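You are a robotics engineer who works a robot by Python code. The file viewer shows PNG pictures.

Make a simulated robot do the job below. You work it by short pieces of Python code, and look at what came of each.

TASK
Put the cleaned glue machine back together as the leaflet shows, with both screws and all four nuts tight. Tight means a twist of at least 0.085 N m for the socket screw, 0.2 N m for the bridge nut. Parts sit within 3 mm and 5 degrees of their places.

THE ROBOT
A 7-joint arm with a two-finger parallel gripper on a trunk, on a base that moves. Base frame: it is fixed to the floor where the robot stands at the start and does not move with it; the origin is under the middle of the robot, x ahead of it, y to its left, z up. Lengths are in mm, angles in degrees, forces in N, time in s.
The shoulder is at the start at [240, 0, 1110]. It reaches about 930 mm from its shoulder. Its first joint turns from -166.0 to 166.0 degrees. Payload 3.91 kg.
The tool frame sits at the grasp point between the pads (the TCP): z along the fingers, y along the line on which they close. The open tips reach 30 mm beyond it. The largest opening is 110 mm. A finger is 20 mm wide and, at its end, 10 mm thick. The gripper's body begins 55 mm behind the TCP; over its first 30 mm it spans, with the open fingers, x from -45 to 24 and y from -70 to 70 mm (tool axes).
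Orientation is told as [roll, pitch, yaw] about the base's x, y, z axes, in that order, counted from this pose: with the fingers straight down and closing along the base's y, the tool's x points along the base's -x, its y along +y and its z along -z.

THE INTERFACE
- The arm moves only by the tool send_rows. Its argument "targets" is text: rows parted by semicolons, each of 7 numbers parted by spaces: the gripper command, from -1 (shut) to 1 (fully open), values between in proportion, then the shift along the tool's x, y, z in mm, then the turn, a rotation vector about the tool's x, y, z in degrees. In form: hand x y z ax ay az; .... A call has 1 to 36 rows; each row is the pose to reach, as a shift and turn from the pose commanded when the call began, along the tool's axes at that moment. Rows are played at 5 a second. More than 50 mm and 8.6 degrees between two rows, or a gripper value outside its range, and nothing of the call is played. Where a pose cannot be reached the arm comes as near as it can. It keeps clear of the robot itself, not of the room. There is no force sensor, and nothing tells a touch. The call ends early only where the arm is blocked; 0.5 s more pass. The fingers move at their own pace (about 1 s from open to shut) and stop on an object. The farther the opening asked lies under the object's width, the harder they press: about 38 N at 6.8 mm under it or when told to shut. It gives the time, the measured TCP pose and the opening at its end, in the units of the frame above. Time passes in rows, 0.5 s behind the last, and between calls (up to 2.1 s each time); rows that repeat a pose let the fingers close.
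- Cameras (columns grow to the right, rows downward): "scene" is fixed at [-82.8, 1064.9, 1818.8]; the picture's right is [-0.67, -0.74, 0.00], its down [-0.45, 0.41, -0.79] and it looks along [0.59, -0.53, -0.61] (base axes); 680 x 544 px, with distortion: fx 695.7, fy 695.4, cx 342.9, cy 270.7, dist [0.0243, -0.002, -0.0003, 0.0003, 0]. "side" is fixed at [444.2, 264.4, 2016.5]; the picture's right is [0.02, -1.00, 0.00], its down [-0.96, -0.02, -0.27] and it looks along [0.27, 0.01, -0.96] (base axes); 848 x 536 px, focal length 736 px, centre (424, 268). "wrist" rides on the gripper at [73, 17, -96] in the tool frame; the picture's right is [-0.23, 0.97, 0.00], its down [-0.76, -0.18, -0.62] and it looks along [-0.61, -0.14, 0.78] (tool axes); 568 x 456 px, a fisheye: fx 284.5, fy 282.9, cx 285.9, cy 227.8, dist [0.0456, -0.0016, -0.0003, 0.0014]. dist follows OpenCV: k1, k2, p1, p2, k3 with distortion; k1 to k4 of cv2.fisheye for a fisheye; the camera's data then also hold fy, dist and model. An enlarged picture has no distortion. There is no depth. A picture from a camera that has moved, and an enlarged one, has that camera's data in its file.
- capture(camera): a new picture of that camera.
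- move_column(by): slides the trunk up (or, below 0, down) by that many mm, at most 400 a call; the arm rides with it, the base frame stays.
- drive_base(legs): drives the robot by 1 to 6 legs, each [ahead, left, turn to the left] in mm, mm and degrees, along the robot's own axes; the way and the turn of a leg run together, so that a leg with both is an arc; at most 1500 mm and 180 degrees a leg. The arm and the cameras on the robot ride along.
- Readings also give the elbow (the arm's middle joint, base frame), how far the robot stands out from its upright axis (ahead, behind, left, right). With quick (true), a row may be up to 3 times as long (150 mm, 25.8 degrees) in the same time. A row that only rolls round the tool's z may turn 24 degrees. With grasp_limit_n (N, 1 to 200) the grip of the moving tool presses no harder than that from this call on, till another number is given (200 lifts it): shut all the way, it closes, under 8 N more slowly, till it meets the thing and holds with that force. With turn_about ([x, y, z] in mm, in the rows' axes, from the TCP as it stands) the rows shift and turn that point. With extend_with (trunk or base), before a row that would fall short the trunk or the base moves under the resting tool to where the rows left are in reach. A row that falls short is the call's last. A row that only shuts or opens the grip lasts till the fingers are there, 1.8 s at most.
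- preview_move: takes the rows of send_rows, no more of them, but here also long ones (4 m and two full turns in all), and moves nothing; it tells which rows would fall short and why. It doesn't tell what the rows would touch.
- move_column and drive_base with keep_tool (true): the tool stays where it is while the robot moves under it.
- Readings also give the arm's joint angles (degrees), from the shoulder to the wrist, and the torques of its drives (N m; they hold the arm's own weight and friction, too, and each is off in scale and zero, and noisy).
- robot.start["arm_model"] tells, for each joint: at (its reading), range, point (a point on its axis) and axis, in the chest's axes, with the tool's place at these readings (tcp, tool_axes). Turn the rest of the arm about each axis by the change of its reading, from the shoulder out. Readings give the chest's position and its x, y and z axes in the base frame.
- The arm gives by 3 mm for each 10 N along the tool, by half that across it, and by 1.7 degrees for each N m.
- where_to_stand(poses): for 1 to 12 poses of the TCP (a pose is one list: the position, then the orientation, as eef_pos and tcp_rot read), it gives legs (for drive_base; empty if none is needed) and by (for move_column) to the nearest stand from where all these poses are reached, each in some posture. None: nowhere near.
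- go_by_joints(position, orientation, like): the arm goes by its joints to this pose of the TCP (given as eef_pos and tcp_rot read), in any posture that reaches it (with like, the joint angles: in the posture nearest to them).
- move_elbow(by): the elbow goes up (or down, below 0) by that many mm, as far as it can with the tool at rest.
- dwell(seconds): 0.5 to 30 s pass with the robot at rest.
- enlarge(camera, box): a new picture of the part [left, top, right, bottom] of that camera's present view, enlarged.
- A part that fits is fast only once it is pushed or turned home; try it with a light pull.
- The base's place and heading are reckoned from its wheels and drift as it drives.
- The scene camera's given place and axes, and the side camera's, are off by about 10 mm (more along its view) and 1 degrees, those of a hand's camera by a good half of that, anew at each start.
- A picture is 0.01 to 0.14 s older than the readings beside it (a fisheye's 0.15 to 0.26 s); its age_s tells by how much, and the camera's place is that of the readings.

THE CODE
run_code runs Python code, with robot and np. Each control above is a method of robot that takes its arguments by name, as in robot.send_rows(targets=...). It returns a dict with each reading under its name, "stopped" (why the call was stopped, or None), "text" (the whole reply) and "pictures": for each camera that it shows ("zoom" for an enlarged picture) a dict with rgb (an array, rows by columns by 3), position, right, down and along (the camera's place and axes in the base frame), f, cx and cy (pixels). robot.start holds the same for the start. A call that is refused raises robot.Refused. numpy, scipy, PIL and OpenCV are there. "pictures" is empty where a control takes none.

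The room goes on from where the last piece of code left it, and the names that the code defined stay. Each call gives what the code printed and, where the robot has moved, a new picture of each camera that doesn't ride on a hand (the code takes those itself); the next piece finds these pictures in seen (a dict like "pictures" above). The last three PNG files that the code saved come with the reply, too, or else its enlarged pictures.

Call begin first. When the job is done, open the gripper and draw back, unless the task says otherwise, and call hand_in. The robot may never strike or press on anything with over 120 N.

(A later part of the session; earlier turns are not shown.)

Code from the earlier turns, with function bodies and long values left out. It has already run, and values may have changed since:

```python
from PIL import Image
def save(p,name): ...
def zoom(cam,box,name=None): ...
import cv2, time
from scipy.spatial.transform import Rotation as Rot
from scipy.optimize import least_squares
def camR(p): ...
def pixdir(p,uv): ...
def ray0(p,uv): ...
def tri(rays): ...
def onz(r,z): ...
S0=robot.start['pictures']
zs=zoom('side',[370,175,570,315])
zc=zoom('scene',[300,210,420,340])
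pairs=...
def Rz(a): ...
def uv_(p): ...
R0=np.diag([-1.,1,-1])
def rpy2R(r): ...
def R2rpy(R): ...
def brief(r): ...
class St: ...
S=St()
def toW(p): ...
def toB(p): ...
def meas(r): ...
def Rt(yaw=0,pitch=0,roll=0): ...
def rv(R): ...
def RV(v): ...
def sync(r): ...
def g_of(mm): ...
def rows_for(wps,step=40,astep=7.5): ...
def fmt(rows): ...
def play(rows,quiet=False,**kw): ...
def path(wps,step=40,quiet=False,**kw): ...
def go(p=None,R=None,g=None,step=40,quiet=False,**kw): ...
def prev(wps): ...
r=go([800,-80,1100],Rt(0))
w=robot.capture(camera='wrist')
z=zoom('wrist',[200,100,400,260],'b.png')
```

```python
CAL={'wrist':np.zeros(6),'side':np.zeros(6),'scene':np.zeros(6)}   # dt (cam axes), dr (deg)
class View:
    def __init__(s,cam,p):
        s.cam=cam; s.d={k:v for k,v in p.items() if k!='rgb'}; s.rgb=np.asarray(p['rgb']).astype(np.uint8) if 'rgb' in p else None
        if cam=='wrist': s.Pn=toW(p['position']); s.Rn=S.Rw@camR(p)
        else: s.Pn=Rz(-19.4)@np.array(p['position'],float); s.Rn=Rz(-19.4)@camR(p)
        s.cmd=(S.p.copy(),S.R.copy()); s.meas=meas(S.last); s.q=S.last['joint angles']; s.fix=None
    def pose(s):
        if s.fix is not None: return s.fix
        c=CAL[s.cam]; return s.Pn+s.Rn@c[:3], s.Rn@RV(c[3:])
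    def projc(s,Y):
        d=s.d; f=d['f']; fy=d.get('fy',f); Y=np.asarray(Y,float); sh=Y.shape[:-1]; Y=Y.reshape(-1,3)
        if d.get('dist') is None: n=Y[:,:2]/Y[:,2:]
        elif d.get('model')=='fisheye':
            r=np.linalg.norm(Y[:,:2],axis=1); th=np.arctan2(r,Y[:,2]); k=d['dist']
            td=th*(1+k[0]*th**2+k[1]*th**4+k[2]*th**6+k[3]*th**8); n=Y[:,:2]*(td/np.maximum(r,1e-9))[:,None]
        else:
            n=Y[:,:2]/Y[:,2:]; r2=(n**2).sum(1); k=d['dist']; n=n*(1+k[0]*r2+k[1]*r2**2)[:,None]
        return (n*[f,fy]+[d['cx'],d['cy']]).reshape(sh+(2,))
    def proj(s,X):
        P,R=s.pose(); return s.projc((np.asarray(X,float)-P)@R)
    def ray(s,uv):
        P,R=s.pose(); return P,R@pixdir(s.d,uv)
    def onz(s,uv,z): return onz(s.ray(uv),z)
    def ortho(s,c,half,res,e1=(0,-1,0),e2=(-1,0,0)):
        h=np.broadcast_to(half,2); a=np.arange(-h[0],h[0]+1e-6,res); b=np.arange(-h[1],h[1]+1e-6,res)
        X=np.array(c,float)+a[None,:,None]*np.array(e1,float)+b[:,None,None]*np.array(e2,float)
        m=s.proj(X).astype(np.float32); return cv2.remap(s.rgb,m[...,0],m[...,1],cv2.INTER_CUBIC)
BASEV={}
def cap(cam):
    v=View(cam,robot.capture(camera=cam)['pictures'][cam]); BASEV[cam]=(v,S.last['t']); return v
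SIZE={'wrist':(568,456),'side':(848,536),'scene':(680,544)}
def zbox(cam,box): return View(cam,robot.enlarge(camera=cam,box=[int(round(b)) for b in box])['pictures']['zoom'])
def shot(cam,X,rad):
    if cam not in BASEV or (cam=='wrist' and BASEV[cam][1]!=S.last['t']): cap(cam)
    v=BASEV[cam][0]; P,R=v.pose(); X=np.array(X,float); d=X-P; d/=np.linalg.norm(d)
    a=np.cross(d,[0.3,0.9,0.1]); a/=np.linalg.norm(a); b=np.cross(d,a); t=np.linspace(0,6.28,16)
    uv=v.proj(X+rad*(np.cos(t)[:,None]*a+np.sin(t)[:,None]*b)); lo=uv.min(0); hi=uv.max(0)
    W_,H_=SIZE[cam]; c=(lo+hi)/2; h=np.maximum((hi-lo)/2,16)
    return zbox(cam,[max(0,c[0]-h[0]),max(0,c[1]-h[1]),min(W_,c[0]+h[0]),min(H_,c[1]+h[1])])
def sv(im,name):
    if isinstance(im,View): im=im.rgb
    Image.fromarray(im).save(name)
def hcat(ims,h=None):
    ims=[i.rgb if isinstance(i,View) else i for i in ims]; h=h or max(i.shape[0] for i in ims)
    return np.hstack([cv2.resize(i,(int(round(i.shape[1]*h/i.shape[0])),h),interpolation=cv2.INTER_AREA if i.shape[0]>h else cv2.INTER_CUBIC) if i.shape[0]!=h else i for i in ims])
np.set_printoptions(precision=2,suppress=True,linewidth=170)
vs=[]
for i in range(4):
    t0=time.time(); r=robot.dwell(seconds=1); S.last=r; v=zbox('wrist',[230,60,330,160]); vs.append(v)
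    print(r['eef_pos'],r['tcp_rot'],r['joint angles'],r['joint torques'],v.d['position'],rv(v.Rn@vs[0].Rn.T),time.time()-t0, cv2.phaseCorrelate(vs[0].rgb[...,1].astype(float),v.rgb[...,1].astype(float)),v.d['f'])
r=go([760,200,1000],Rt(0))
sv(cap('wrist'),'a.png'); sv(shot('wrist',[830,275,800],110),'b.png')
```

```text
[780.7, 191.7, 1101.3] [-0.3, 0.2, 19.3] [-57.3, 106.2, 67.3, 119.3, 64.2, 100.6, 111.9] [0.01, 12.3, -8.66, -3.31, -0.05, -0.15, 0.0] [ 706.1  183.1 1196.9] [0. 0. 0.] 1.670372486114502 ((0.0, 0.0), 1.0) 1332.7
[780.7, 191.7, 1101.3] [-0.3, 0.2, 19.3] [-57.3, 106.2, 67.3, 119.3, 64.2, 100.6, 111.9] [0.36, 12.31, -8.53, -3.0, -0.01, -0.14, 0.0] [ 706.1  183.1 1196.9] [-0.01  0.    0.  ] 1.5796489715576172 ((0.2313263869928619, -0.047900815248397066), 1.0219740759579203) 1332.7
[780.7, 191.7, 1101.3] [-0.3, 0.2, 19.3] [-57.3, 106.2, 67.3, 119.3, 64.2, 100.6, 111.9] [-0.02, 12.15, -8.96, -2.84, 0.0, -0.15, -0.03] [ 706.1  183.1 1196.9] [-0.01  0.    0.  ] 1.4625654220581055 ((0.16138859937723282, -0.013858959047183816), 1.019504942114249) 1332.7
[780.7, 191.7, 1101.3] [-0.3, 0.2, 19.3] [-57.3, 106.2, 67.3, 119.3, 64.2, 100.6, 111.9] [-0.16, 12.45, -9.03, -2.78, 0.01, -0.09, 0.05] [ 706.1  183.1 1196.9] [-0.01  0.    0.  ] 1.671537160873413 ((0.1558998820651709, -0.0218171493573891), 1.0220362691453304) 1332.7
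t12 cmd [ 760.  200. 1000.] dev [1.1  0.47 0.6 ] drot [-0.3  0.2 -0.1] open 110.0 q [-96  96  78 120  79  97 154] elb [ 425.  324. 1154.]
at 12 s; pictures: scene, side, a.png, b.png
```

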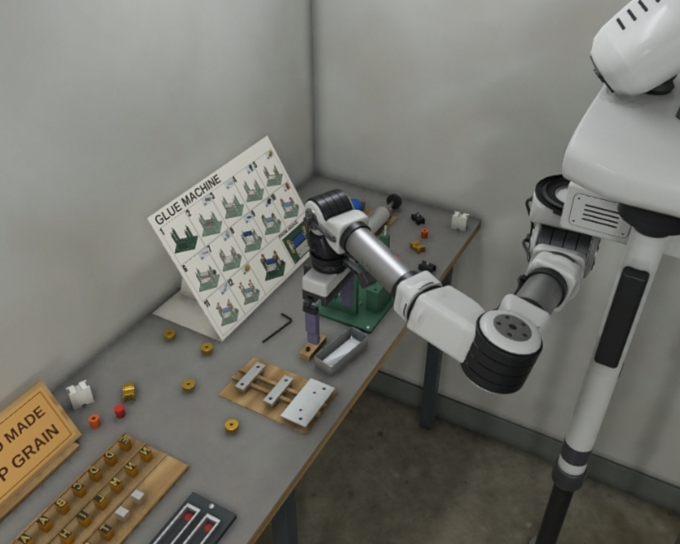

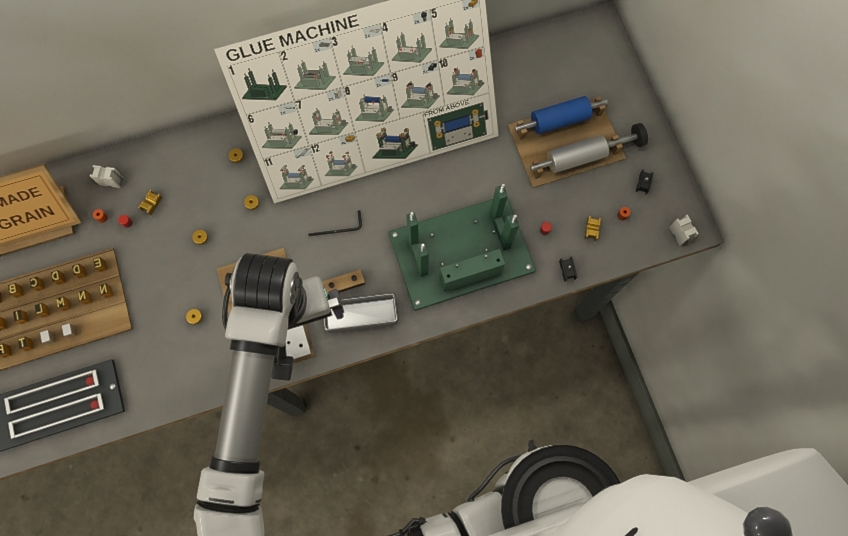

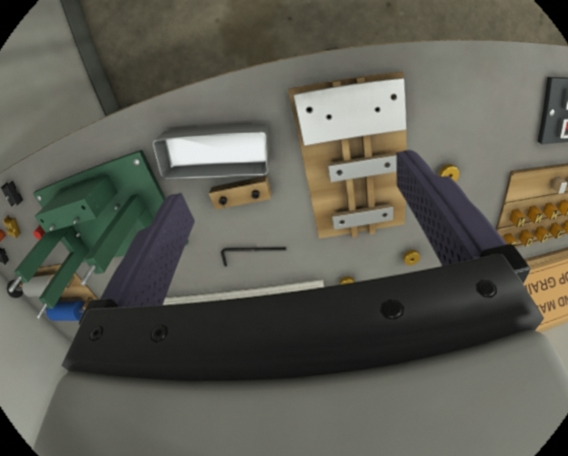

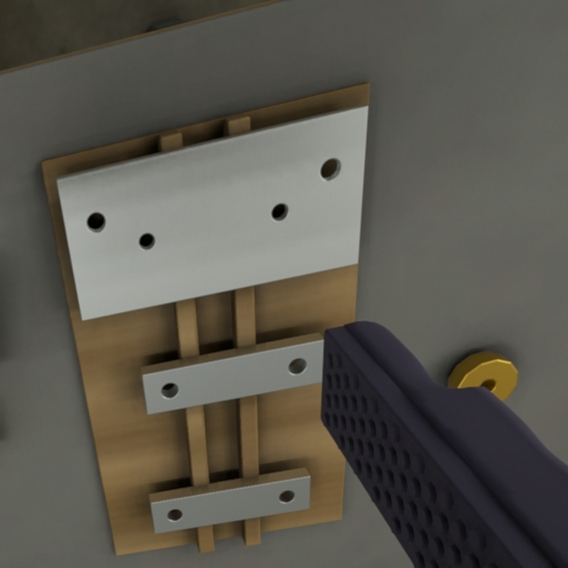

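```python
AM=robot.start['arm_model']
def fk(q,r=None,pts=False):
    r=r or S.last
    R=np.eye(3);t=np.zeros(3);out=[]
    for i in range(7):
        a=np.array(AM['axis'][i]);a=a/np.linalg.norm(a);p=np.array(AM['point'][i])
        out.append(R@p+t)
        Ri=RV(a*(q[i]-AM['at'][i])); t=R@(p-Ri@p)+t; R=R@Ri
    C=np.array(r['chest axes']).T; c=np.array(r['chest position'])
    P=toW(C@(R@np.array(AM['tcp'])+t)+c); Rr=S.Rw@C@R@np.array(AM['tool_axes']).T
    if pts: return P,Rr,np.array([toW(C@o+c) for o in out])
    return P,Rr
print(fk(S.last['joint angles'],pts=True))
def ik(p,R,q0,w=0.02):
    lo=np.array(AM['range'])[:,0]; hi=np.array(AM['range'])[:,1]
    f=lambda q:np.r_[fk(q)[0]-p,5*rv(fk(q)[1]@R.T),w*(q-q0)]
    s=least_squares(f,np.clip(q0,lo+1,hi-1),bounds=(lo,hi)); return s.x,np.abs(s.fun[:6]).max()
for q3 in (60,40,20,0,-20,-40,-60):
    lo=np.array(AM['range'])[:,0]; hi=np.array(AM['range'])[:,1]
    p=np.array([850,-80,950.]);R=Rt(0)
    s=least_squares(lambda q:np.r_[fk(q)[0]-p,5*rv(fk(q)[1]@R.T),q[2]-q3],[-q3*.7,110,q3,110,q3,100,q3*1.5],bounds=(lo,hi))
    print(q3,s.x,np.abs(s.fun).max().round(1),fk(s.x,pts=True)[2][3])
```

```text
(array([ 761.56,  201.5 , 1000.71]), array([[-1.,  0., -0.],
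       [ 0.,  1., -0.],
       [ 0., -0., -1.]]), array([[ 426.22,  -32.96, 1211.5 ],
       [ 426.22,  -32.96, 1111.5 ],
       [ 415.86,   73.96, 1122.82],
       [ 425.93,  325.96, 1156.14],
       [ 543.3 ,  307.69, 1176.61],
       [ 762.12,  202.  , 1205.71],
       [ 761.94,  201.85, 1135.71]]))
60 [-48.91  71.25  70.8  118.51  98.46 115.   115.06] 10.8 [ 679.56  202.98 1006.76]
40 [-48.93  70.96  70.35 118.48  98.49 115.   115.26] 30.3 [ 679.12  202.78 1005.25]
20 [-48.94  70.66  69.89 118.45  98.52 115.   115.46] 49.9 [ 678.69  202.54 1003.72]
0 [-48.95  70.36  69.42 118.42  98.56 115.   115.67] 69.4 [ 678.27  202.28 1002.17]
-20 [  60.71   70.67  -69.87  118.41  -98.54  115.   -128.16] 49.9 [ 620.96 -318.06 1003.79]
-40 [  60.69   70.97  -70.33  118.44  -98.5   115.   -127.95] 30.3 [ 621.33 -318.38 1005.32]
-60 [  60.68   71.26  -70.79  118.47  -98.47  115.   -127.75] 10.8 [ 621.72 -318.67 1006.83]
at 12 s; pictures: none, as the robot has not moved
```

```python
go([760,-30,1200],Rt(0))
r=robot.drive_base(legs=[[-220,0,0]]); sync(r); brief(r); print(S.p)
q=np.array(r['joint angles']); like=q*np.array([-1,1,-1,1,-1,1,-1])
try:
    r=robot.go_by_joints(position=list(toB([560,-30,1250])),orientation=[0,0,19.4],like=list(like)); print(r['text']); sync(r)
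except robot.Refused as e: print('refused',e)
```

```text
t14 cmd [ 760.  -30. 1200.] dev [0.91 1.12 0.5 ] drot [-0.2  0.2  0. ] open 110.0 q [-70 117  56 115  50 104 121] elb [ 561.  247. 1293.]
t 15.8 pos [520.9, 150.6, 1198.6] rot [-0.2, 0.1, 19.2] open 110.0 q [-70.4, 117.3, 56.5, 115.0, 49.8, 104.4, 121.3] elbow [240.2, 345.9, 1290.4] stopped None
[ 541.35  -30.97 1198.6 ]
refused it found no way there; nothing moved
at 16 s; pictures: scene, side
```

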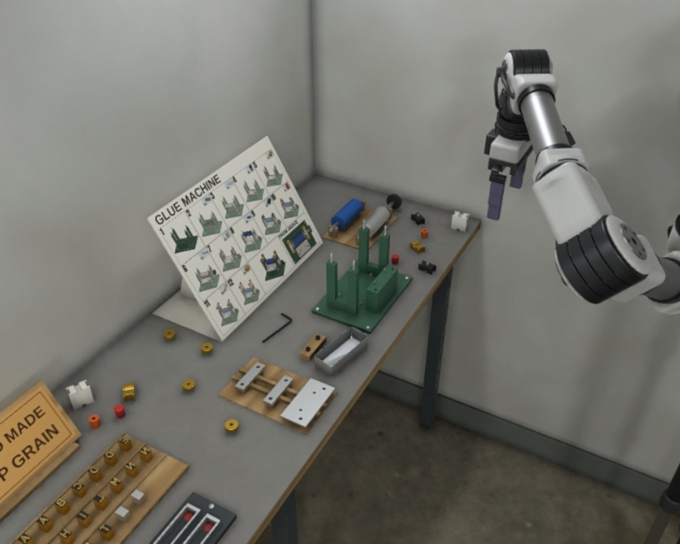

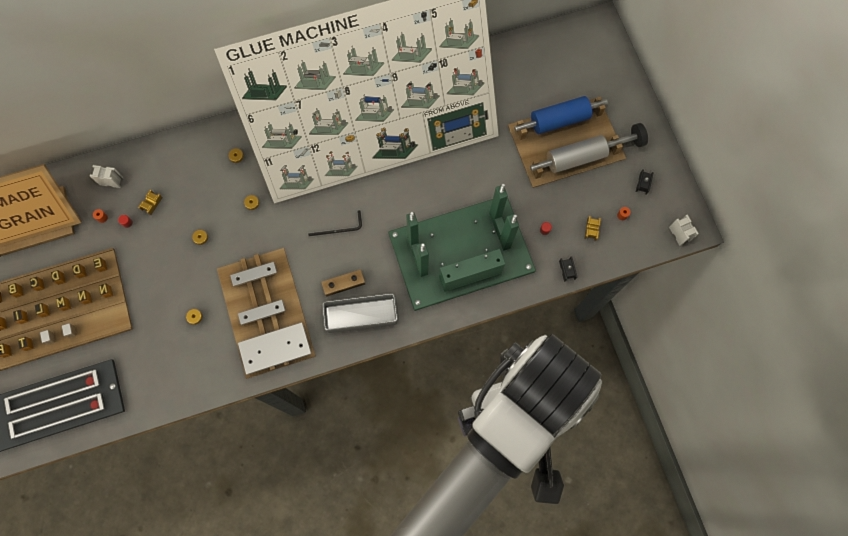

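```python
qa=np.array(S.last['joint angles']); qm=np.array([0,85,0,65,0,105,0.]); qb=np.array([52,105,-62,110,-60,103,-105.])
seq=[qa+(qm-qa)*t for t in (0.33,0.66,1)]+[qm+(qb-qm)*t for t in (0.33,0.66,1)]
for q in seq:
    P,R,pts=fk(q,pts=True); print(q,P,R[:,2],'elbow',pts[3],'wrist',pts[5])
```

```text
[-47.17 106.64  37.86  98.5   33.37 104.6   81.27] [ 498.53 -135.93 1341.75] [-0.24 -0.54 -0.81] elbow [ 454.9   198.3  1239.73] wrist [ 547.64  -26.19 1507.8 ]
[-23.94  95.98  19.21  82.    16.93 104.8   41.24] [ 473.64 -105.66 1456.6 ] [-0.76 -0.57 -0.31] elbow [ 537.73   98.26 1180.6 ] wrist [ 629.36   11.8  1519.69]
[  0.  85.   0.  65.   0. 105.   0.] [ 581.7   -35.57 1461.  ] [-0.97  0.01  0.26] elbow [ 569.25  -35.36 1113.72] wrist [ 779.7   -37.59 1407.92]
[ 17.16  91.6  -20.46  79.85 -19.8  104.34 -34.65] [ 509.69   72.19 1437.05] [-0.81  0.55 -0.22] elbow [ 553.13 -129.35 1153.04] wrist [ 674.91  -40.6  1481.89]
[ 34.32  98.2  -40.92  94.7  -39.6  103.68 -69.3 ] [ 544.13  118.72 1309.9 ] [-0.36  0.58 -0.73] elbow [ 509.76 -214.48 1187.68] wrist [ 617.91   -1.08 1459.  ]
[  52.  105.  -62.  110.  -60.  103. -105.] [ 601.87   34.01 1151.83] [-0.03  0.14 -0.99] elbow [ 440.77 -285.54 1219.13] wrist [ 607.84    5.25 1354.71]
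at 16 s; pictures: none, as the robot has not moved
```

```python
qm=np.array([0,78,0,60,85,0,98.]); qb=np.array([50,105,-62,108,118,-103,75.])
seq=[qa+(qm-qa)*t for t in (0.25,0.5,0.8)]+[qm+(qb-qm)*t for t in (0.2,0.5,0.75,1)]
for q in seq:
    P,R,pts=fk(q,pts=True); print(q,P,R[:,2],'elbow',pts[3],'wrist',pts[5])
for q in seq:
    P,R=fk(q)
    try:
        r=robot.go_by_joints(position=[float(x) for x in toB(P)],orientation=[float(x) for x in R2rpy(S.Rw.T@R)],like=[float(x) for x in q]); sync(r); brief(r)
        if r['stopped']: break
    except robot.Refused as e: print('refused',e); break
```

```text
[-52.8  107.47  42.38 101.25  58.6   78.3  115.47] [ 618.5  -165.19 1356.88] [ 0.32 -0.71 -0.63] elbow [ 431.98  219.07 1242.91] wrist [ 553.91  -19.56 1485.91]
[-35.2   97.65  28.25  87.5   67.4   52.2  109.65] [ 668.85 -173.21 1542.44] [ 0.28 -0.94  0.17] elbow [ 507.33  154.99 1188.67] wrist [ 610.57   20.32 1508.15]
[-14.08  85.86  11.3   71.    77.96  20.88 102.66] [ 827.52  -65.83 1593.92] [ 0.41 -0.44  0.8 ] elbow [ 560.78   46.   1118.47] wrist [ 744.49   23.78 1429.3 ]
[ 10.   83.4 -12.4  69.6  91.6 -20.6  93.4] [ 869.52   34.34 1552.41] [0.5  0.45 0.74] elbow [ 564.35  -90.66 1102.8 ] wrist [ 767.91  -57.75 1400.02]
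[ 25.   91.5 -31.   84.  101.5 -51.5  86.5] [ 746.23  156.57 1485.35] [0.34 0.93 0.15] elbow [ 539.2  -170.39 1149.6 ] wrist [ 676.48  -33.83 1455.16]
[ 37.5   98.25 -46.5   96.   109.75 -77.25  80.75] [ 686.06  158.59 1312.17] [ 0.26  0.77 -0.58] elbow [ 500.89 -229.18 1185.64] wrist [ 632.75    0.84 1431.75]
[  50.  105.  -62.  108.  118. -103.   75.] [ 615.26   41.54 1156.47] [-0.    0.14 -0.99] elbow [ 449.49 -277.25 1219.13] wrist [ 615.75   11.85 1359.31]
t 17.7 pos [637.8, 48.5, 1356.1] rot [-47.3, -21.5, 24.8] open 110.0 q [-56.5, 110.8, 45.1, 101.2, 54.0, 74.4, 118.3] elbow [311.5, 350.5, 1261.8] stopped None
t 19.2 pos [688.5, 58.8, 1544.0] rot [-100.0, -14.0, 38.5] open 110.0 q [-53.6, 111.7, 47.6, 87.3, 26.8, 35.5, 131.9] elbow [331.3, 339.9, 1266.0] stopped None
refused it found no way there; nothing moved
at 19 s; pictures: scene, side
```

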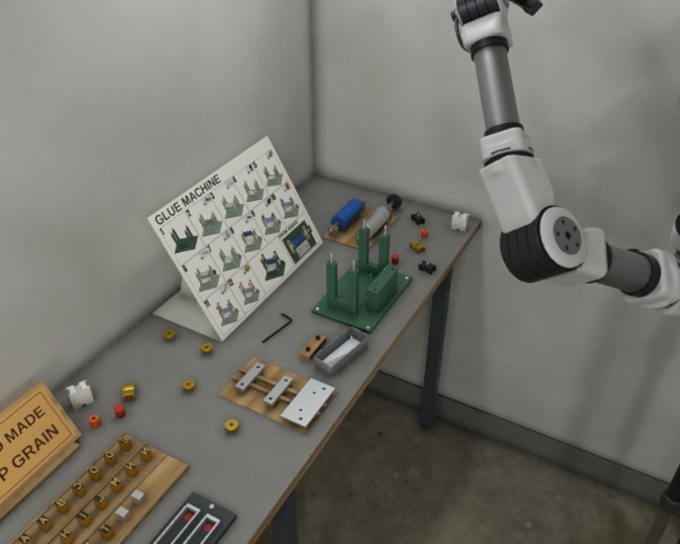

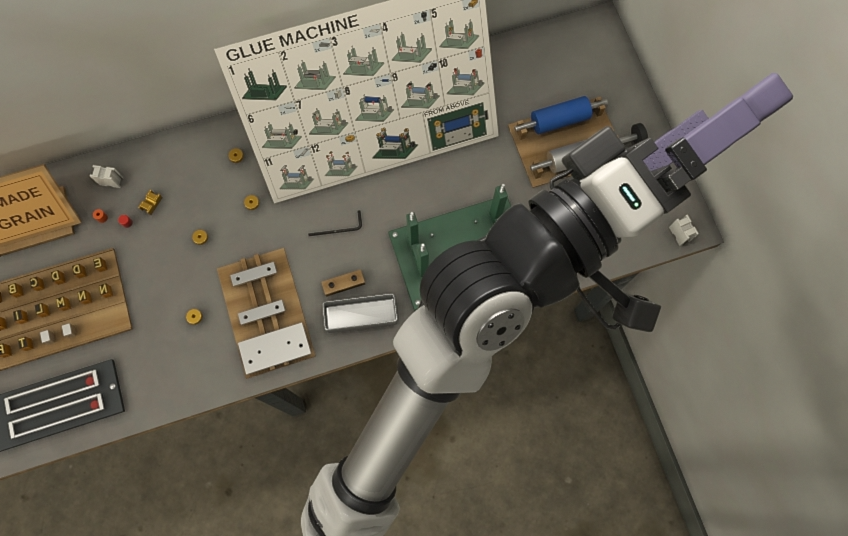

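```python
def gbj(P,R,q=None):
    kw=dict(position=[float(x) for x in toB(P)],orientation=[float(x) for x in R2rpy(S.Rw.T@R)])
    if q is not None: kw['like']=[float(x) for x in q]
    r=robot.go_by_joints(**kw); sync(r); brief(r); return r
cands=[[50,110,-47,87,150,-35,50],[50,110,-47,87,-27,35,-130],[45,105,-50,80,120,-30,70],[25,91.5,-31,84,101.5,-51.5,86.5],[37.5,98.25,-46.5,96,109.75,-77.25,80.75],[50,110,-47,87,27,35,130],[50,105,-62,108,118,-103,75.]]
for q in cands:
    P,R=fk(q); print(q,P,R[:,2])
    try: gbj(P,R,q); break
    except robot.Refused as e: print('refused',e)
```

```text
[50, 110, -47, 87, 150, -35, 50] [ 675.17  113.96 1542.  ] [0.28 0.94 0.19]
t 24.8 pos [599.1, 331.9, 1540.5] rot [101.2, -12.9, 0.3] open 110.0 q [47.9, 108.1, -44.7, 87.0, 143.6, -36.5, 54.5] elbow [511.9, -101.9, 1241.4] stopped None
at 25 s; pictures: scene, side
```

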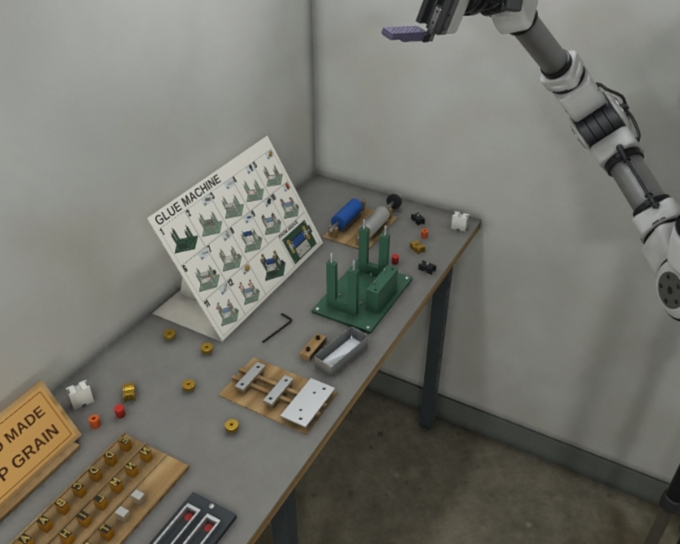

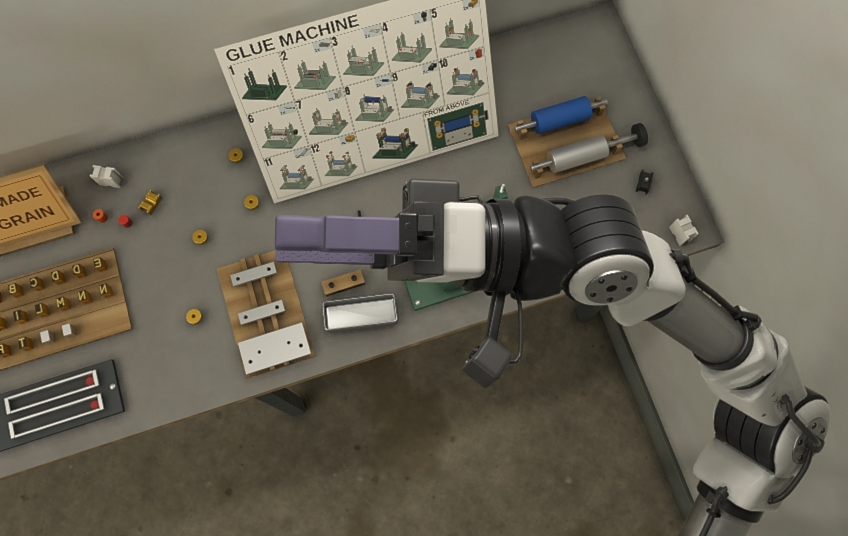

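```python
go([620,0,1200],Rt(0))
r=robot.drive_base(legs=[[240,30,0]]); sync(r); print(r['text']); print(S.p, fk(r['joint angles'],pts=True)[2][1])
```

```text
t28 cmd [ 620.    0. 1200.] dev [ 1.55 -1.33  1.6 ] drot [-0.3 -0.   0.2] open 110.0 q [  55  118  -66  101  124 -106   57] elb [ 410. -268. 1295.]
t: 30.2
eef_pos: [801.5, 313.9, 1200.2]
tcp_rot: [-0.2, 0.0, 19.7]
opening: 110.0
joint angles: [54.8, 118.2, -65.5, 101.4, 123.5, -105.5, 56.6]
joint torques: [0.31, 12.11, 6.91, -3.67, -0.02, -0.18, 0.01]
elbow: [689.7, -9.8, 1293.8]
trunk travel left (down, up): [-624.0, 58.0]
robot x, y, heading: [193.2, 66.6, 18.7]
stands out: [704.0, 340.0, 340.0, 340.0]
chest position: [328.4, 113.1, 1108.5]
chest axes: [[0.946, 0.3241, -0.0003], [-0.3241, 0.946, 0.0], [0.0003, 0.0001, 1.0]]
[ 860.26   29.85 1200.2 ] [ 447.32   -3.26 1108.47]
at 30 s; pictures: scene, side
```

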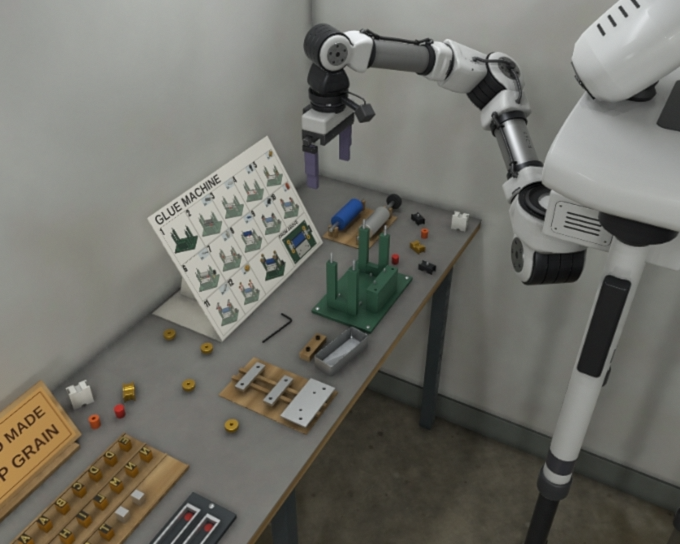

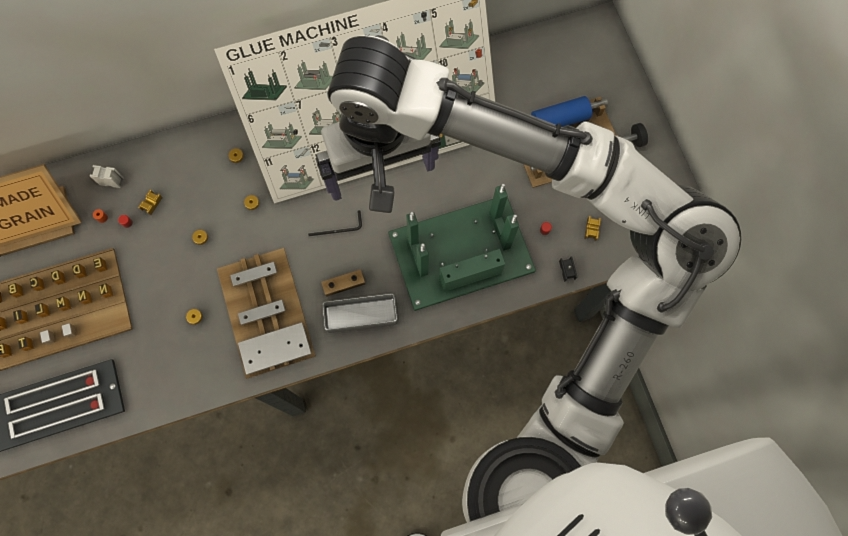

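```python
S.log=[]
CV=[]
def calview(p,R,targets):
    go(p,R); S.last=robot.dwell(seconds=0.5)
    e=dict(full=cap('wrist'),z=[shot('wrist',X,rad) for X,rad in targets],r=S.last); CV.append(e); return e
PL=([830,275,800],115); MA=([850,-80,830],135)
t0=time.time()
calview([830,275,1020],Rt(0),[PL])
calview([830,275,930],Rt(0),[PL])
calview([800,200,960],Rt(40),[PL])
calview([830,250,960],Rt(85),[PL])
calview([850,300,960],Rt(-50),[PL])
calview([860,275,930],Rt(0,20),[PL])
calview([830,270,960],Rt(0,-15),[PL])
calview([830,100,1060],Rt(0),[PL,MA])
print(time.time()-t0)
sv(hcat([e['z'][0] for e in CV[:4]],400),'a.png'); sv(hcat([e['z'][0] for e in CV[4:]],400),'b.png')
```

```text
t33 cmd [ 830.  275. 1020.] dev [-0.28 -0.41 -1.2 ] drot [-0.2 -0.1  0.3] open 110.0 q [ 19 107 -86 106 107 -90  88] elb [ 780.  -84. 1216.]
t34 cmd [830. 275. 930.] dev [-0.03 -2.09  1.5 ] drot [-0.3 -0.1  0.3] open 110.0 q [ 18 101 -94 109  99 -83  90] elb [ 792.  -85. 1173.]
t36 cmd [800. 200. 960.] dev [ 1.84 -1.26  1.  ] drot [-0.06  0.08  0.2 ] open 110.0 q [ 32 100 -87 122 100 -87  50] elb [ 767. -162. 1180.]
t39 cmd [830. 250. 960.] dev [-0.49 -2.48  2.5 ] drot [-0.1   0.01 -0.2 ] open 110.0 q [ 23  98 -87 112  99 -90   4] elb [ 788. -112. 1162.]
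t43 cmd [850. 300. 960.] dev [-1.52 -0.42  3.1 ] drot [-0.28  0.02 -0.  ] open 110.0 q [ 14 106 -95 102 105 -83 136] elb [ 792.  -56. 1205.]
t46 cmd [860. 275. 930.] dev [ 0.5 -1.5  3. ] drot [0.09 0.1  0.27] open 110.0 q [ 15  94 -91  90 113 -94  75] elb [ 802.  -64. 1129.]
t48 cmd [830. 270. 960.] dev [-0.53 -0.94  1.1 ] drot [ 0.1  -0.3   0.03] open 110.0 q [ 20 106 -92 118  88 -83  99] elb [ 784.  -89. 1213.]
t50 cmd [ 830.  100. 1060.] dev [ 0.41 -0.16  2.9 ] drot [ 0.2 -0.1  0.4] open 110.0 q [ 48 107 -74 119 112 -95  74] elb [ 701. -234. 1223.]
25.65176796913147
at 50 s; pictures: scene, side, a.png, b.png
```

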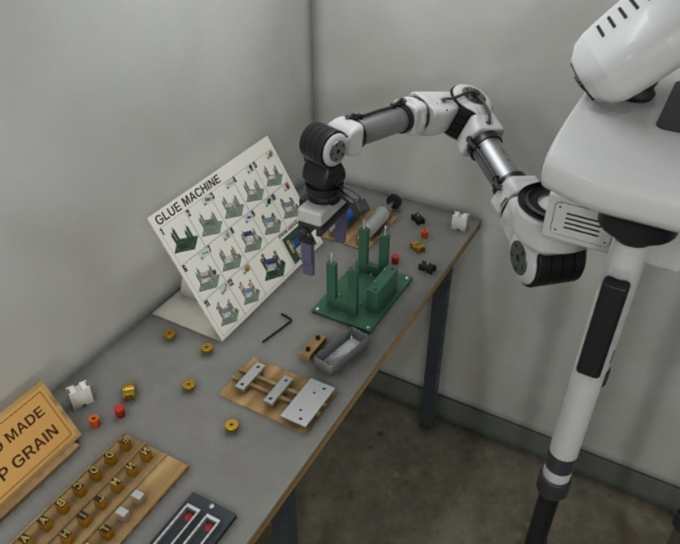

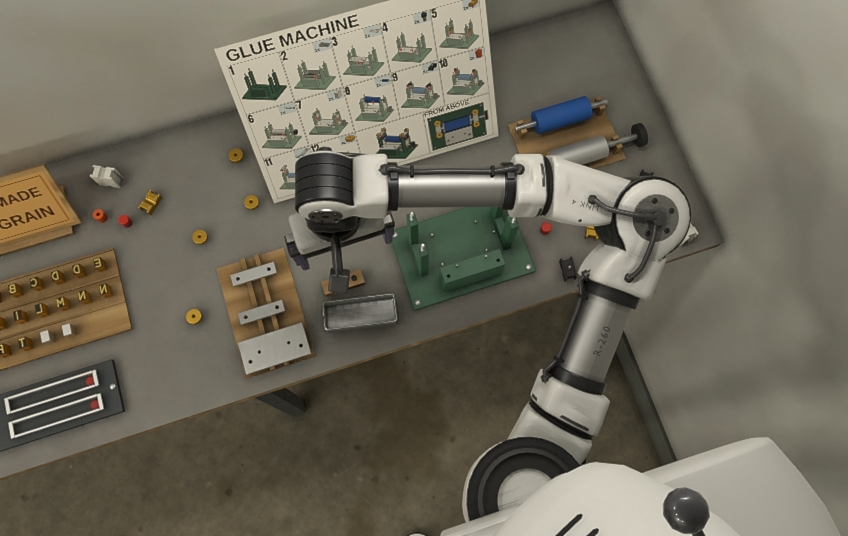

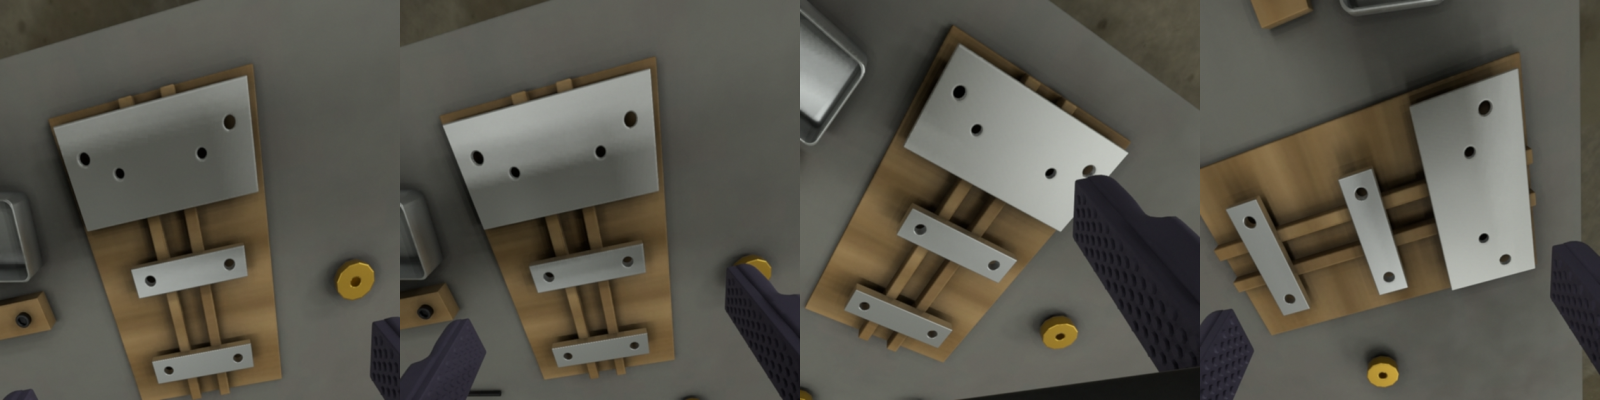

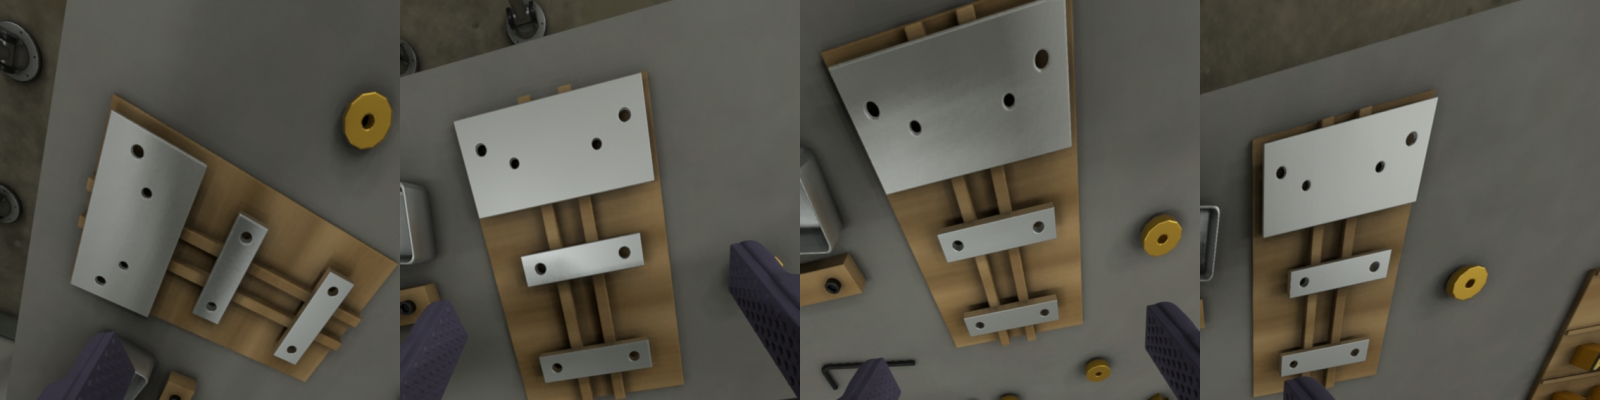

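```python
FX={'side':[shot('side',[830,275,800],120),shot('side',[850,-80,830],135)],'scene':[shot('scene',[830,275,800],120),shot('scene',[850,-80,850],135)]}
calview([850,-80,1060],Rt(0),[MA])
calview([850,-10,1000],Rt(0),[MA])
calview([850,-150,1000],Rt(0),[MA])
calview([850,-60,1020],Rt(60),[MA])
calview([850,-100,1020],Rt(-60),[MA])
calview([880,-80,1010],Rt(0,20),[MA])
calview([830,-80,1020],Rt(120),[MA])
go([800,150,1100],Rt(0))
sv(hcat([e['z'][-1] for e in CV[7:11]],400),'a.png'); sv(hcat([e['z'][-1] for e in CV[11:]],400),'b.png')
```

```text
t52 cmd [ 850.  -80. 1060.] dev [-1.25 -2.3   0.1 ] drot [ 0.2 -0.1  0.3] open 110.0 q [ 71 104 -74 117 110 -98  48] elb [ 586. -323. 1203.]
t53 cmd [ 850.  -10. 1000.] dev [ 1.69 -1.34  1.1 ] drot [ 0.  -0.1  0.3] open 110.0 q [ 63 102 -81 121 105 -92  59] elb [ 636. -301. 1189.]
t55 cmd [ 850. -150. 1000.] dev [ 1.24 -2.3   2.  ] drot [ 0.2 -0.2  0.3] open 110.0 q [ 79  99 -80 116 102 -95  38] elb [ 545. -343. 1171.]
t58 cmd [ 850.  -60. 1020.] dev [-1.7  -0.72  0.7 ] drot [-0.19 -0.12  0.2 ] open 110.0 q [ 68  97 -76 120 103 -99  -7] elb [ 606. -323. 1165.]
t62 cmd [ 850. -100. 1020.] dev [-0.09 -0.09  2.1 ] drot [-0.17 -0.1  -0.  ] open 110.0 q [ 75 109 -83 118 110 -88 103] elb [ 565. -322. 1231.]
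t65 cmd [ 880.  -80. 1010.] dev [ 0.44 -0.84  1.9 ] drot [-0.  -0.1 -0.1] open 110.0 q [  59  105  -88  100  118 -104   42] elb [ 652. -286. 1203.]
t69 cmd [ 830.  -80. 1020.] dev [-0.39 -0.96  2.9 ] drot [-0.01  0.22  0.1 ] open 110.0 q [  73   96  -74  123  104 -100  -69] elb [ 582. -337. 1158.]
t74 cmd [ 800.  150. 1100.] dev [ 1.44 -1.47  2.5 ] drot [-0.3 -0.   0.2] open 110.0 q [ 41 112 -71 118 118 -96  81] elb [ 712. -196. 1257.]
at 74 s; pictures: scene, side, a.png, b.png
```

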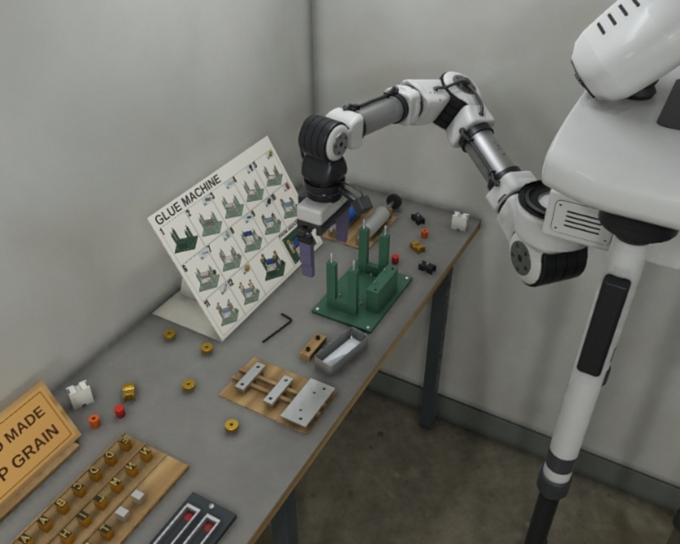

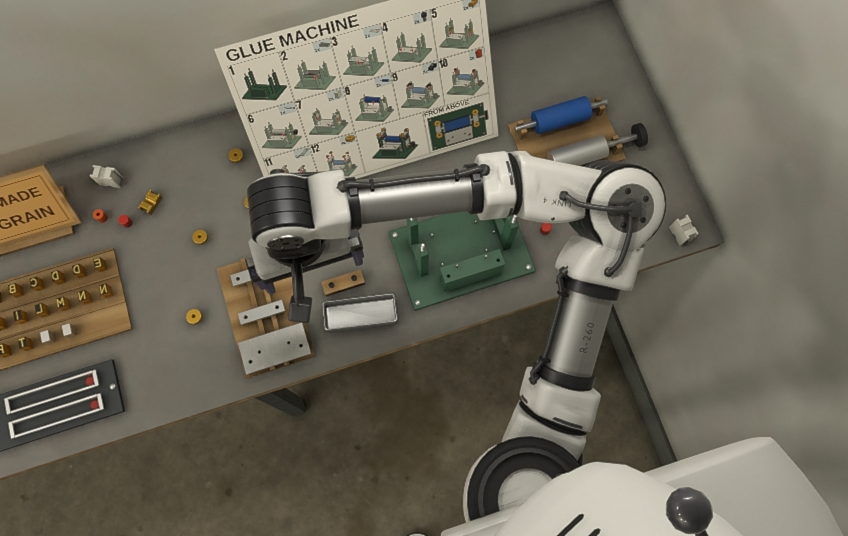

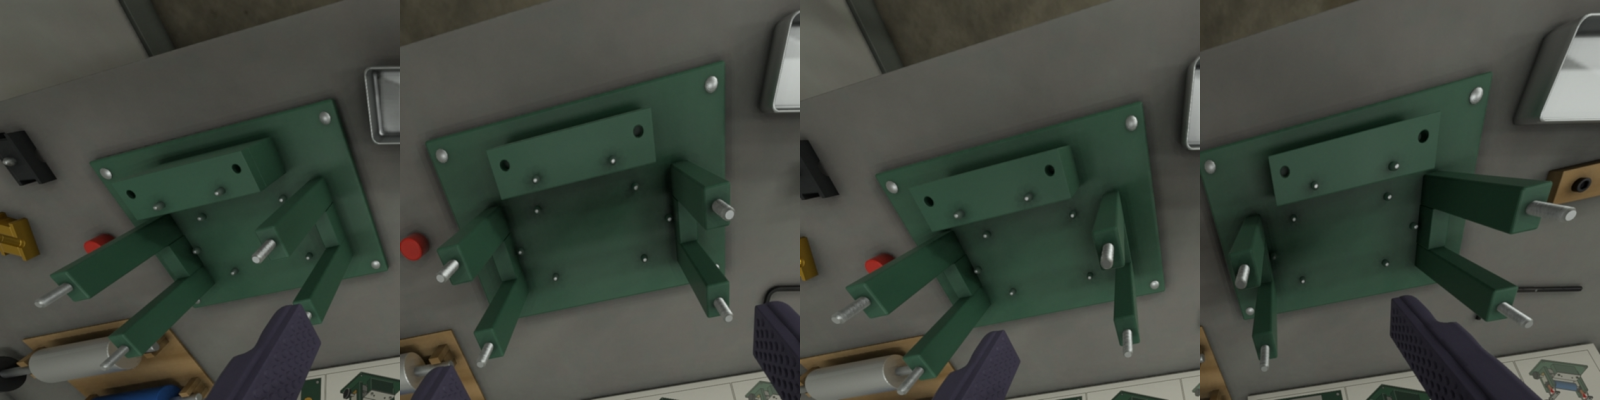

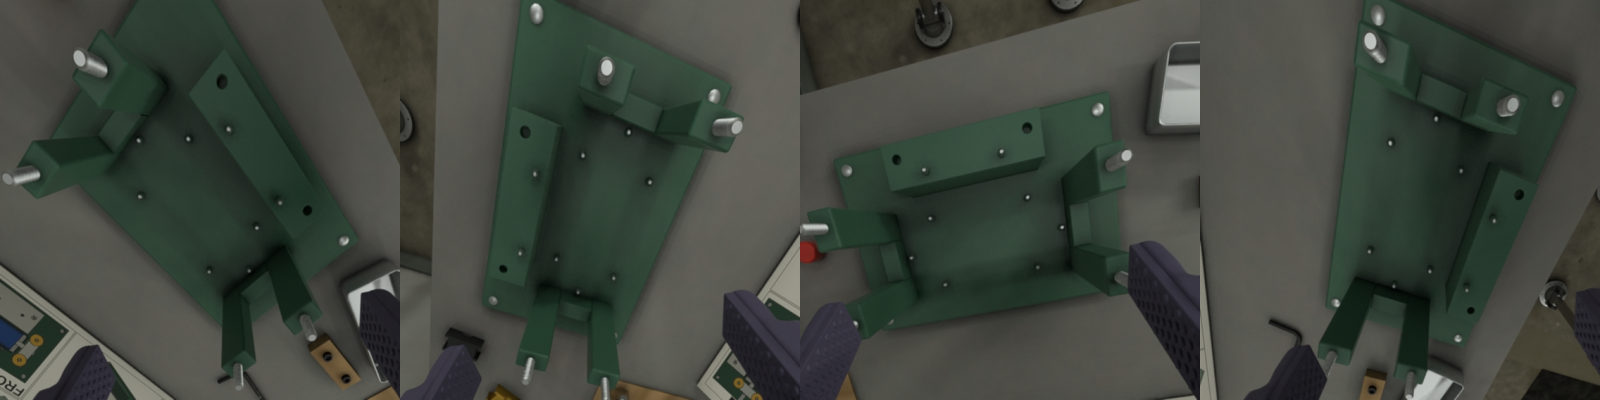

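```python
from scipy import ndimage as ndi
E1=np.array([0,-1.,0]);E2=np.array([-1.,0,0])
def circ(v,X,rad,search=4.,sign=1,res=None,chan=None,rtol=0.15,show=None,tol=None):
    """find circle of radius ~rad on the plane z=X[2]; sign=+1: dark inside, -1: bright inside, 0: any"""
    res=res or max(0.06,rad/35); half=round((rad*1.5+search)/res)*res
    im=v.ortho(X,half,res).astype(np.float32); g=im.mean(2) if chan is None else chan(im)
    P,_=v.pose(); px=np.linalg.norm(np.array(X)-P)/v.d['f']
    g=ndi.gaussian_filter(g,max(1.0,0.5*px/res)); gy,gx=np.gradient(g); n=g.shape[0]; c0=(n-1)/2
    t=np.linspace(0,2*np.pi,60,endpoint=False); ct,st=np.cos(t),np.sin(t)
    k=int(search/res); stp=max(1,int(0.2/res)); o=np.arange(-k,k+1,stp); best=(-1e9,)
    for rr in rad*np.array([1-rtol*.6,1,1+rtol*.6]):
        xs=np.clip(np.round(c0+o[None,:,None]+ct*rr/res+0*o[:,None,None]).astype(int),0,n-1); ys=np.clip(np.round(c0+o[:,None,None]+st*rr/res+0*o[None,:,None]).astype(int),0,n-1)
        d=gx[ys,xs]*ct+gy[ys,xs]*st; d=np.abs(d) if sign==0 else d*sign
        sc=(np.sign(d)*np.sqrt(np.abs(d))).mean(2); i,j=np.unravel_index(sc.argmax(),sc.shape)
        if sc[i,j]>best[0]: best=(sc[i,j],c0+o[j],c0+o[i],rr/res)
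    _,cx,cy,rr=best
    for it in range(3):
        w=(tol or max(rad*0.2,1.5*px))/res*(1 if it==0 else .6); rs=np.linspace(rr-w,rr+w,41)
        co=[cy+st[:,None]*rs,cx+ct[:,None]*rs]
        d=ndi.map_coordinates(gx,co,order=1)*ct[:,None]+ndi.map_coordinates(gy,co,order=1)*st[:,None]; d=np.abs(d) if sign==0 else d*sign
        j=d.argmax(1); s_=d.max(1); ok=(j>0)&(j<40)&(s_>0.2*np.median(s_))
        if ok.sum()<15: return None
        ex=cx+ct*rs[j];ey=cy+st*rs[j]
        f=least_squares(lambda p:np.hypot(ex[ok]-p[0],ey[ok]-p[1])-p[2],[cx,cy,rr],loss='cauchy',f_scale=max(0.06,0.25*px)/res); cx,cy,rr=f.x
    Xc=np.array(X,float)+E1*(cx-c0)*res+E2*(cy-c0)*res
    q=(np.abs(f.fun)*res<max(0.12,0.5*px)).sum()/60
    if show is not None:
        m=np.clip(im*1.3,0,255).astype(np.uint8).copy()
        for a in t[::3]: cv2.circle(m,(int(round(cx+rr*np.cos(a))),int(round(cy+rr*np.sin(a)))),1,(255,0,0),-1)
        show.append(cv2.resize(m,(110,110),interpolation=cv2.INTER_AREA))
    return Xc,rr*res,q
def tiles(ims,n):
    ims=list(ims)+[np.zeros_like(ims[0])]*((-len(ims))%n); return np.vstack([np.hstack(ims[i:i+n]) for i in range(0,len(ims),n)])
names=['P1','P2','P3','P4','B1','B2','B3','B4']
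pk={0:[(84,159),(119,173),(201,153),(229,121),(150,280),(229,264),(168,370),(238,357)],3:[(285,107),(270,152),(284,238),(305,259),(161,193),(188,277),(50,221),(89,298)],4:[(100,280),(123,265),(146,192),(137,151),(211,306),(246,237),(291,349),(332,291)]}
LM={}
for i,n in enumerate(names):
    LM[n],e=tri([CV[k]['z'][0].ray(np.array(pk[k][i])*1.42) for k in pk]); print(n,LM[n],e)
pm={'HR':{8:(104,165),11:(222,81),12:(103,269),13:(96,159),14:(319,194)},'HL':{8:(238,131),11:(307,210),12:(125,132),13:(227,128),14:(298,310)},
'rFR':{8:(41,156),12:(93,300),13:(47,170),14:(357,98)},'rFL':{8:(311,84),11:(344,241),12:(136,14),13:(297,109),14:(258,338)},'rBL':{12:(313,96),14:(136,303)},
'sFR':{8:(43,277),11:(80,57),12:(127,381),14:(312,104)},'sFL':{8:(328,214),11:(311,337),12:(206,67),13:(327,155)},'sBR':{8:(84,361),11:(8,178),14:(170,40)},'sBL':{8:(328,315),11:(238,386),12:(336,127)}}
for n,d in pm.items():
    LM[n],e=tri([CV[k]['z'][-1].ray(np.array(uv)*1.42) for k,uv in d.items()]); print(n,LM[n],e)
```

```text
P1 [766.22 220.21 814.  ] [0.63 1.09 0.58]
P2 [777.63 238.37 814.64] [0.34 0.98 0.71]
P3 [778.65 288.95 815.15] [0.53 0.99 0.66]
P4 [767.92 307.28 814.88] [0.18 0.83 0.73]
B1 [841.52 238.99 817.72] [0.22 0.71 0.8 ]
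B2 [842.82 293.84 818.69] [0.14 0.4  0.45]
B3 [910.82 233.12 817.81] [0.19 0.85 0.65]
B4 [911.97 288.14 818.01] [0.41 0.31 0.43]
HR [ 787.72 -131.1   863.79] [2.18 1.41 2.08 1.17 1.47]
HL [786.94 -46.54 875.81] [ 5.01  1.96  7.13  5.02 18.24]
rFR [ 774.33 -188.28  807.74] [2.05 1.4  1.4  2.11]
rFL [778.18  13.86 810.59] [1.8  1.66 2.3  0.5  1.45]
rBL [906.47  11.3  809.33] [0.94 0.94]
sFR [ 825.46 -165.74  947.22] [3.02 1.89 2.21 1.47]
sFL [827.85 -11.14 950.8 ] [0.61 0.95 1.42 1.49]
sBR [ 883.82 -168.26  939.  ] [2.42 1.68 1.35]
sBL [884.66 -11.25 946.72] [1.08 0.6  1.57]
at 74 s; pictures: none, as the robot has not moved
```

```python
LM['HL']=np.array([789.,-44.,864.])
RAD={'P1':3.4,'P2':2.8,'P3':2.8,'P4':3.4,'B1':3.3,'B2':3.3,'B3':3.3,'B4':3.3,'HR':3.2,'HL':3.2}
OBS=[];sh=[]
for k,e in enumerate(CV):
    for v in e['z']:
        for n in RAD:
            uv=v.proj(LM[n])
            if not(8<uv[0]<560 and 8<uv[1]<560): continue
            c=circ(v,LM[n],RAD[n],search=5,show=sh)
            if c is None: continue
            OBS.append([k,v,n,v.proj(c[0]),c[2]]); print(k,n,(c[0]-LM[n])[:2],round(c[1],2),round(c[2],2),end=' | ')
sv(tiles(sh,14),'a.png')
```

```text
0 P1 [0.42 0.82] 2.97 0.98 | 0 P2 [0.42 0.51] 2.59 0.93 | 0 P3 [0.39 0.03] 2.69 1.0 | 0 P4 [ 0.48 -0.03] 3.25 1.0 | 0 B1 [0.51 0.19] 3.63 1.0 | 0 B2 [0.05 0.01] 3.61 1.0 | 0 B3 [0.48 0.42] 3.51 1.0 | 0 B4 [0.39 0.1 ] 3.53 1.0 | 1 P1 [-1.45  0.5 ] 2.9 0.77 | 1 P2 [-1.54  0.24] 2.53 0.95 | 1 P3 [-1.54 -0.35] 2.72 1.0 | 1 P4 [-1.39 -0.23] 3.43 1.0 | 1 B1 [-0.97 -0.38] 3.6 0.95 | 1 B2 [-1.54 -0.32] 3.58 1.0 | 1 B3 [-0.73 -0.18] 3.47 1.0 | 1 B4 [-0.8  -0.25] 3.5 1.0 | 2 P1 [ 0.58 -0.09] 2.96 0.85 | 2 P2 [0.87 0.17] 3.03 0.97 | 2 P3 [ 0.74 -0.13] 3.04 1.0 | 2 P4 [0.77 0.11] 3.63 0.75 | 2 B1 [1.02 0.64] 3.59 1.0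 | 2 B2 [0.43 0.09] 3.64 1.0 | 2 B3 [1.03 0.93] 3.5 1.0 | 2 B4 [1.04 0.67] 3.48 1.0 | 3 P1 [-0.59 -0.23] 3.04 0.77 | 3 P2 [-0.75  0.02] 3.02 1.0 | 3 P3 [-0.73 -0.01] 3.03 1.0 | 3 P4 [-0.8   0.27] 3.58 1.0 | 3 B1 [-0.54  0.39] 3.68 1.0 | 3 B2 [-0.86  0.1 ] 3.73 1.0 | 3 B3 [-0.41  0.49] 3.57 1.0 | 3 B4 [-0.44  0.35] 3.59 1.0 | 4 P1 [ 0.68 -0.4 ] 3.41 0.98 | 4 P2 [ 0.82 -0.23] 2.93 0.95 | 4 P3 [ 0.82 -0.02] 2.94 0.95 | 4 P4 [ 0.75 -0.02] 3.5 0.95 | 4 B1 [ 0.94 -0.61] 3.67 0.85 | 4 B2 [ 0.59 -0.25] 3.65 0.92 | 4 B3 [ 1.14 -0.34] 3.59 0.95 | 4 B4 [ 0.94 -0.29] 3.6 1.0 | 5 P1 [-0.99 -0.7 ] 3.51 1.0 | 5 P2 [-0.68 -0.7 ] 3.03 1.0 | 5 P3 [-0.49 -0.51] 2.99 1.0 | 5 P4 [-0.54 -0.38] 3.52 1.0 | 5 B1 [-0.52 -0.89] 3.74 1.0 | 5 B2 [-0.74 -0.57] 3.68 1.0 | 5 B3 [ 0.14 -0.76] 3.56 0.95 | 5 B4 [-0.05 -0.54] 3.56 1.0 | 6 P1 [0.29 1.36] 2.87 0.83 | 6 P2 [0.16 1.16] 2.47 0.88 | 6 P3 [0.12 0.72] 2.58 1.0 | 6 P4 [0.2  0.71] 3.16 1.0 | 6 B1 [1.16 0.72] 3.63 0.95 | 6 B2 [0.53 0.86] 3.61 1.0 | 6 B3 [1.57 1.01] 3.47 0.95 | 6 B4 [1.6  1.03] 3.48 1.0 | 7 P1 [3.35 1.83] 3.46 1.0 | 7 P2 [3.3  1.32] 2.98 1.0 | 7 P3 [3.23 0.76] 3.0 1.0 | 7 P4 [3.3  0.78] 3.56 1.0 | 7 B1 [2.97 2.05] 3.56 1.0 | 7 B2 [2.49 1.1 ] 3.63 1.0 | 7 B3 [2.61 2.44] 3.42 1.0 | 7 B4 [2.47 1.79] 3.48 1.0 | 7 HR [-1.62 -0.4 ] 2.95 1.0 | 7 HL [-1.21 -0.79] 2.99 1.0 | 8 HR [1.46 2.05] 3.1 1.0 | 8 HL [1.79 2.17] 3.18 1.0 | 9 HR [ 0.51 -1.45] 3.04 1.0 | 9 HL [ 1.   -0.53] 3.1 1.0 | 10 HR [1.66 2.47] 3.21 1.0 | 10 HL [2.33 3.  ] 3.11 1.0 | 11 HR [-1.21  0.03] 3.17 1.0 | 11 HL [-0.57  0.54] 3.07 1.0 | 12 HR [ 1.86 -0.48] 3.04 1.0 | 12 HL [2.51 0.25] 3.17 1.0 | 13 HR [-0.83  0.2 ] 3.12 1.0 | 13 HL [-0.16  0.77] 3.17 1.0 | 14 HR [-0.76 -0.96] 3.16 1.0 | 14 HL [-0.33  0.41] 3.02 1.0 |
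at 74 s; pictures: a.png
```

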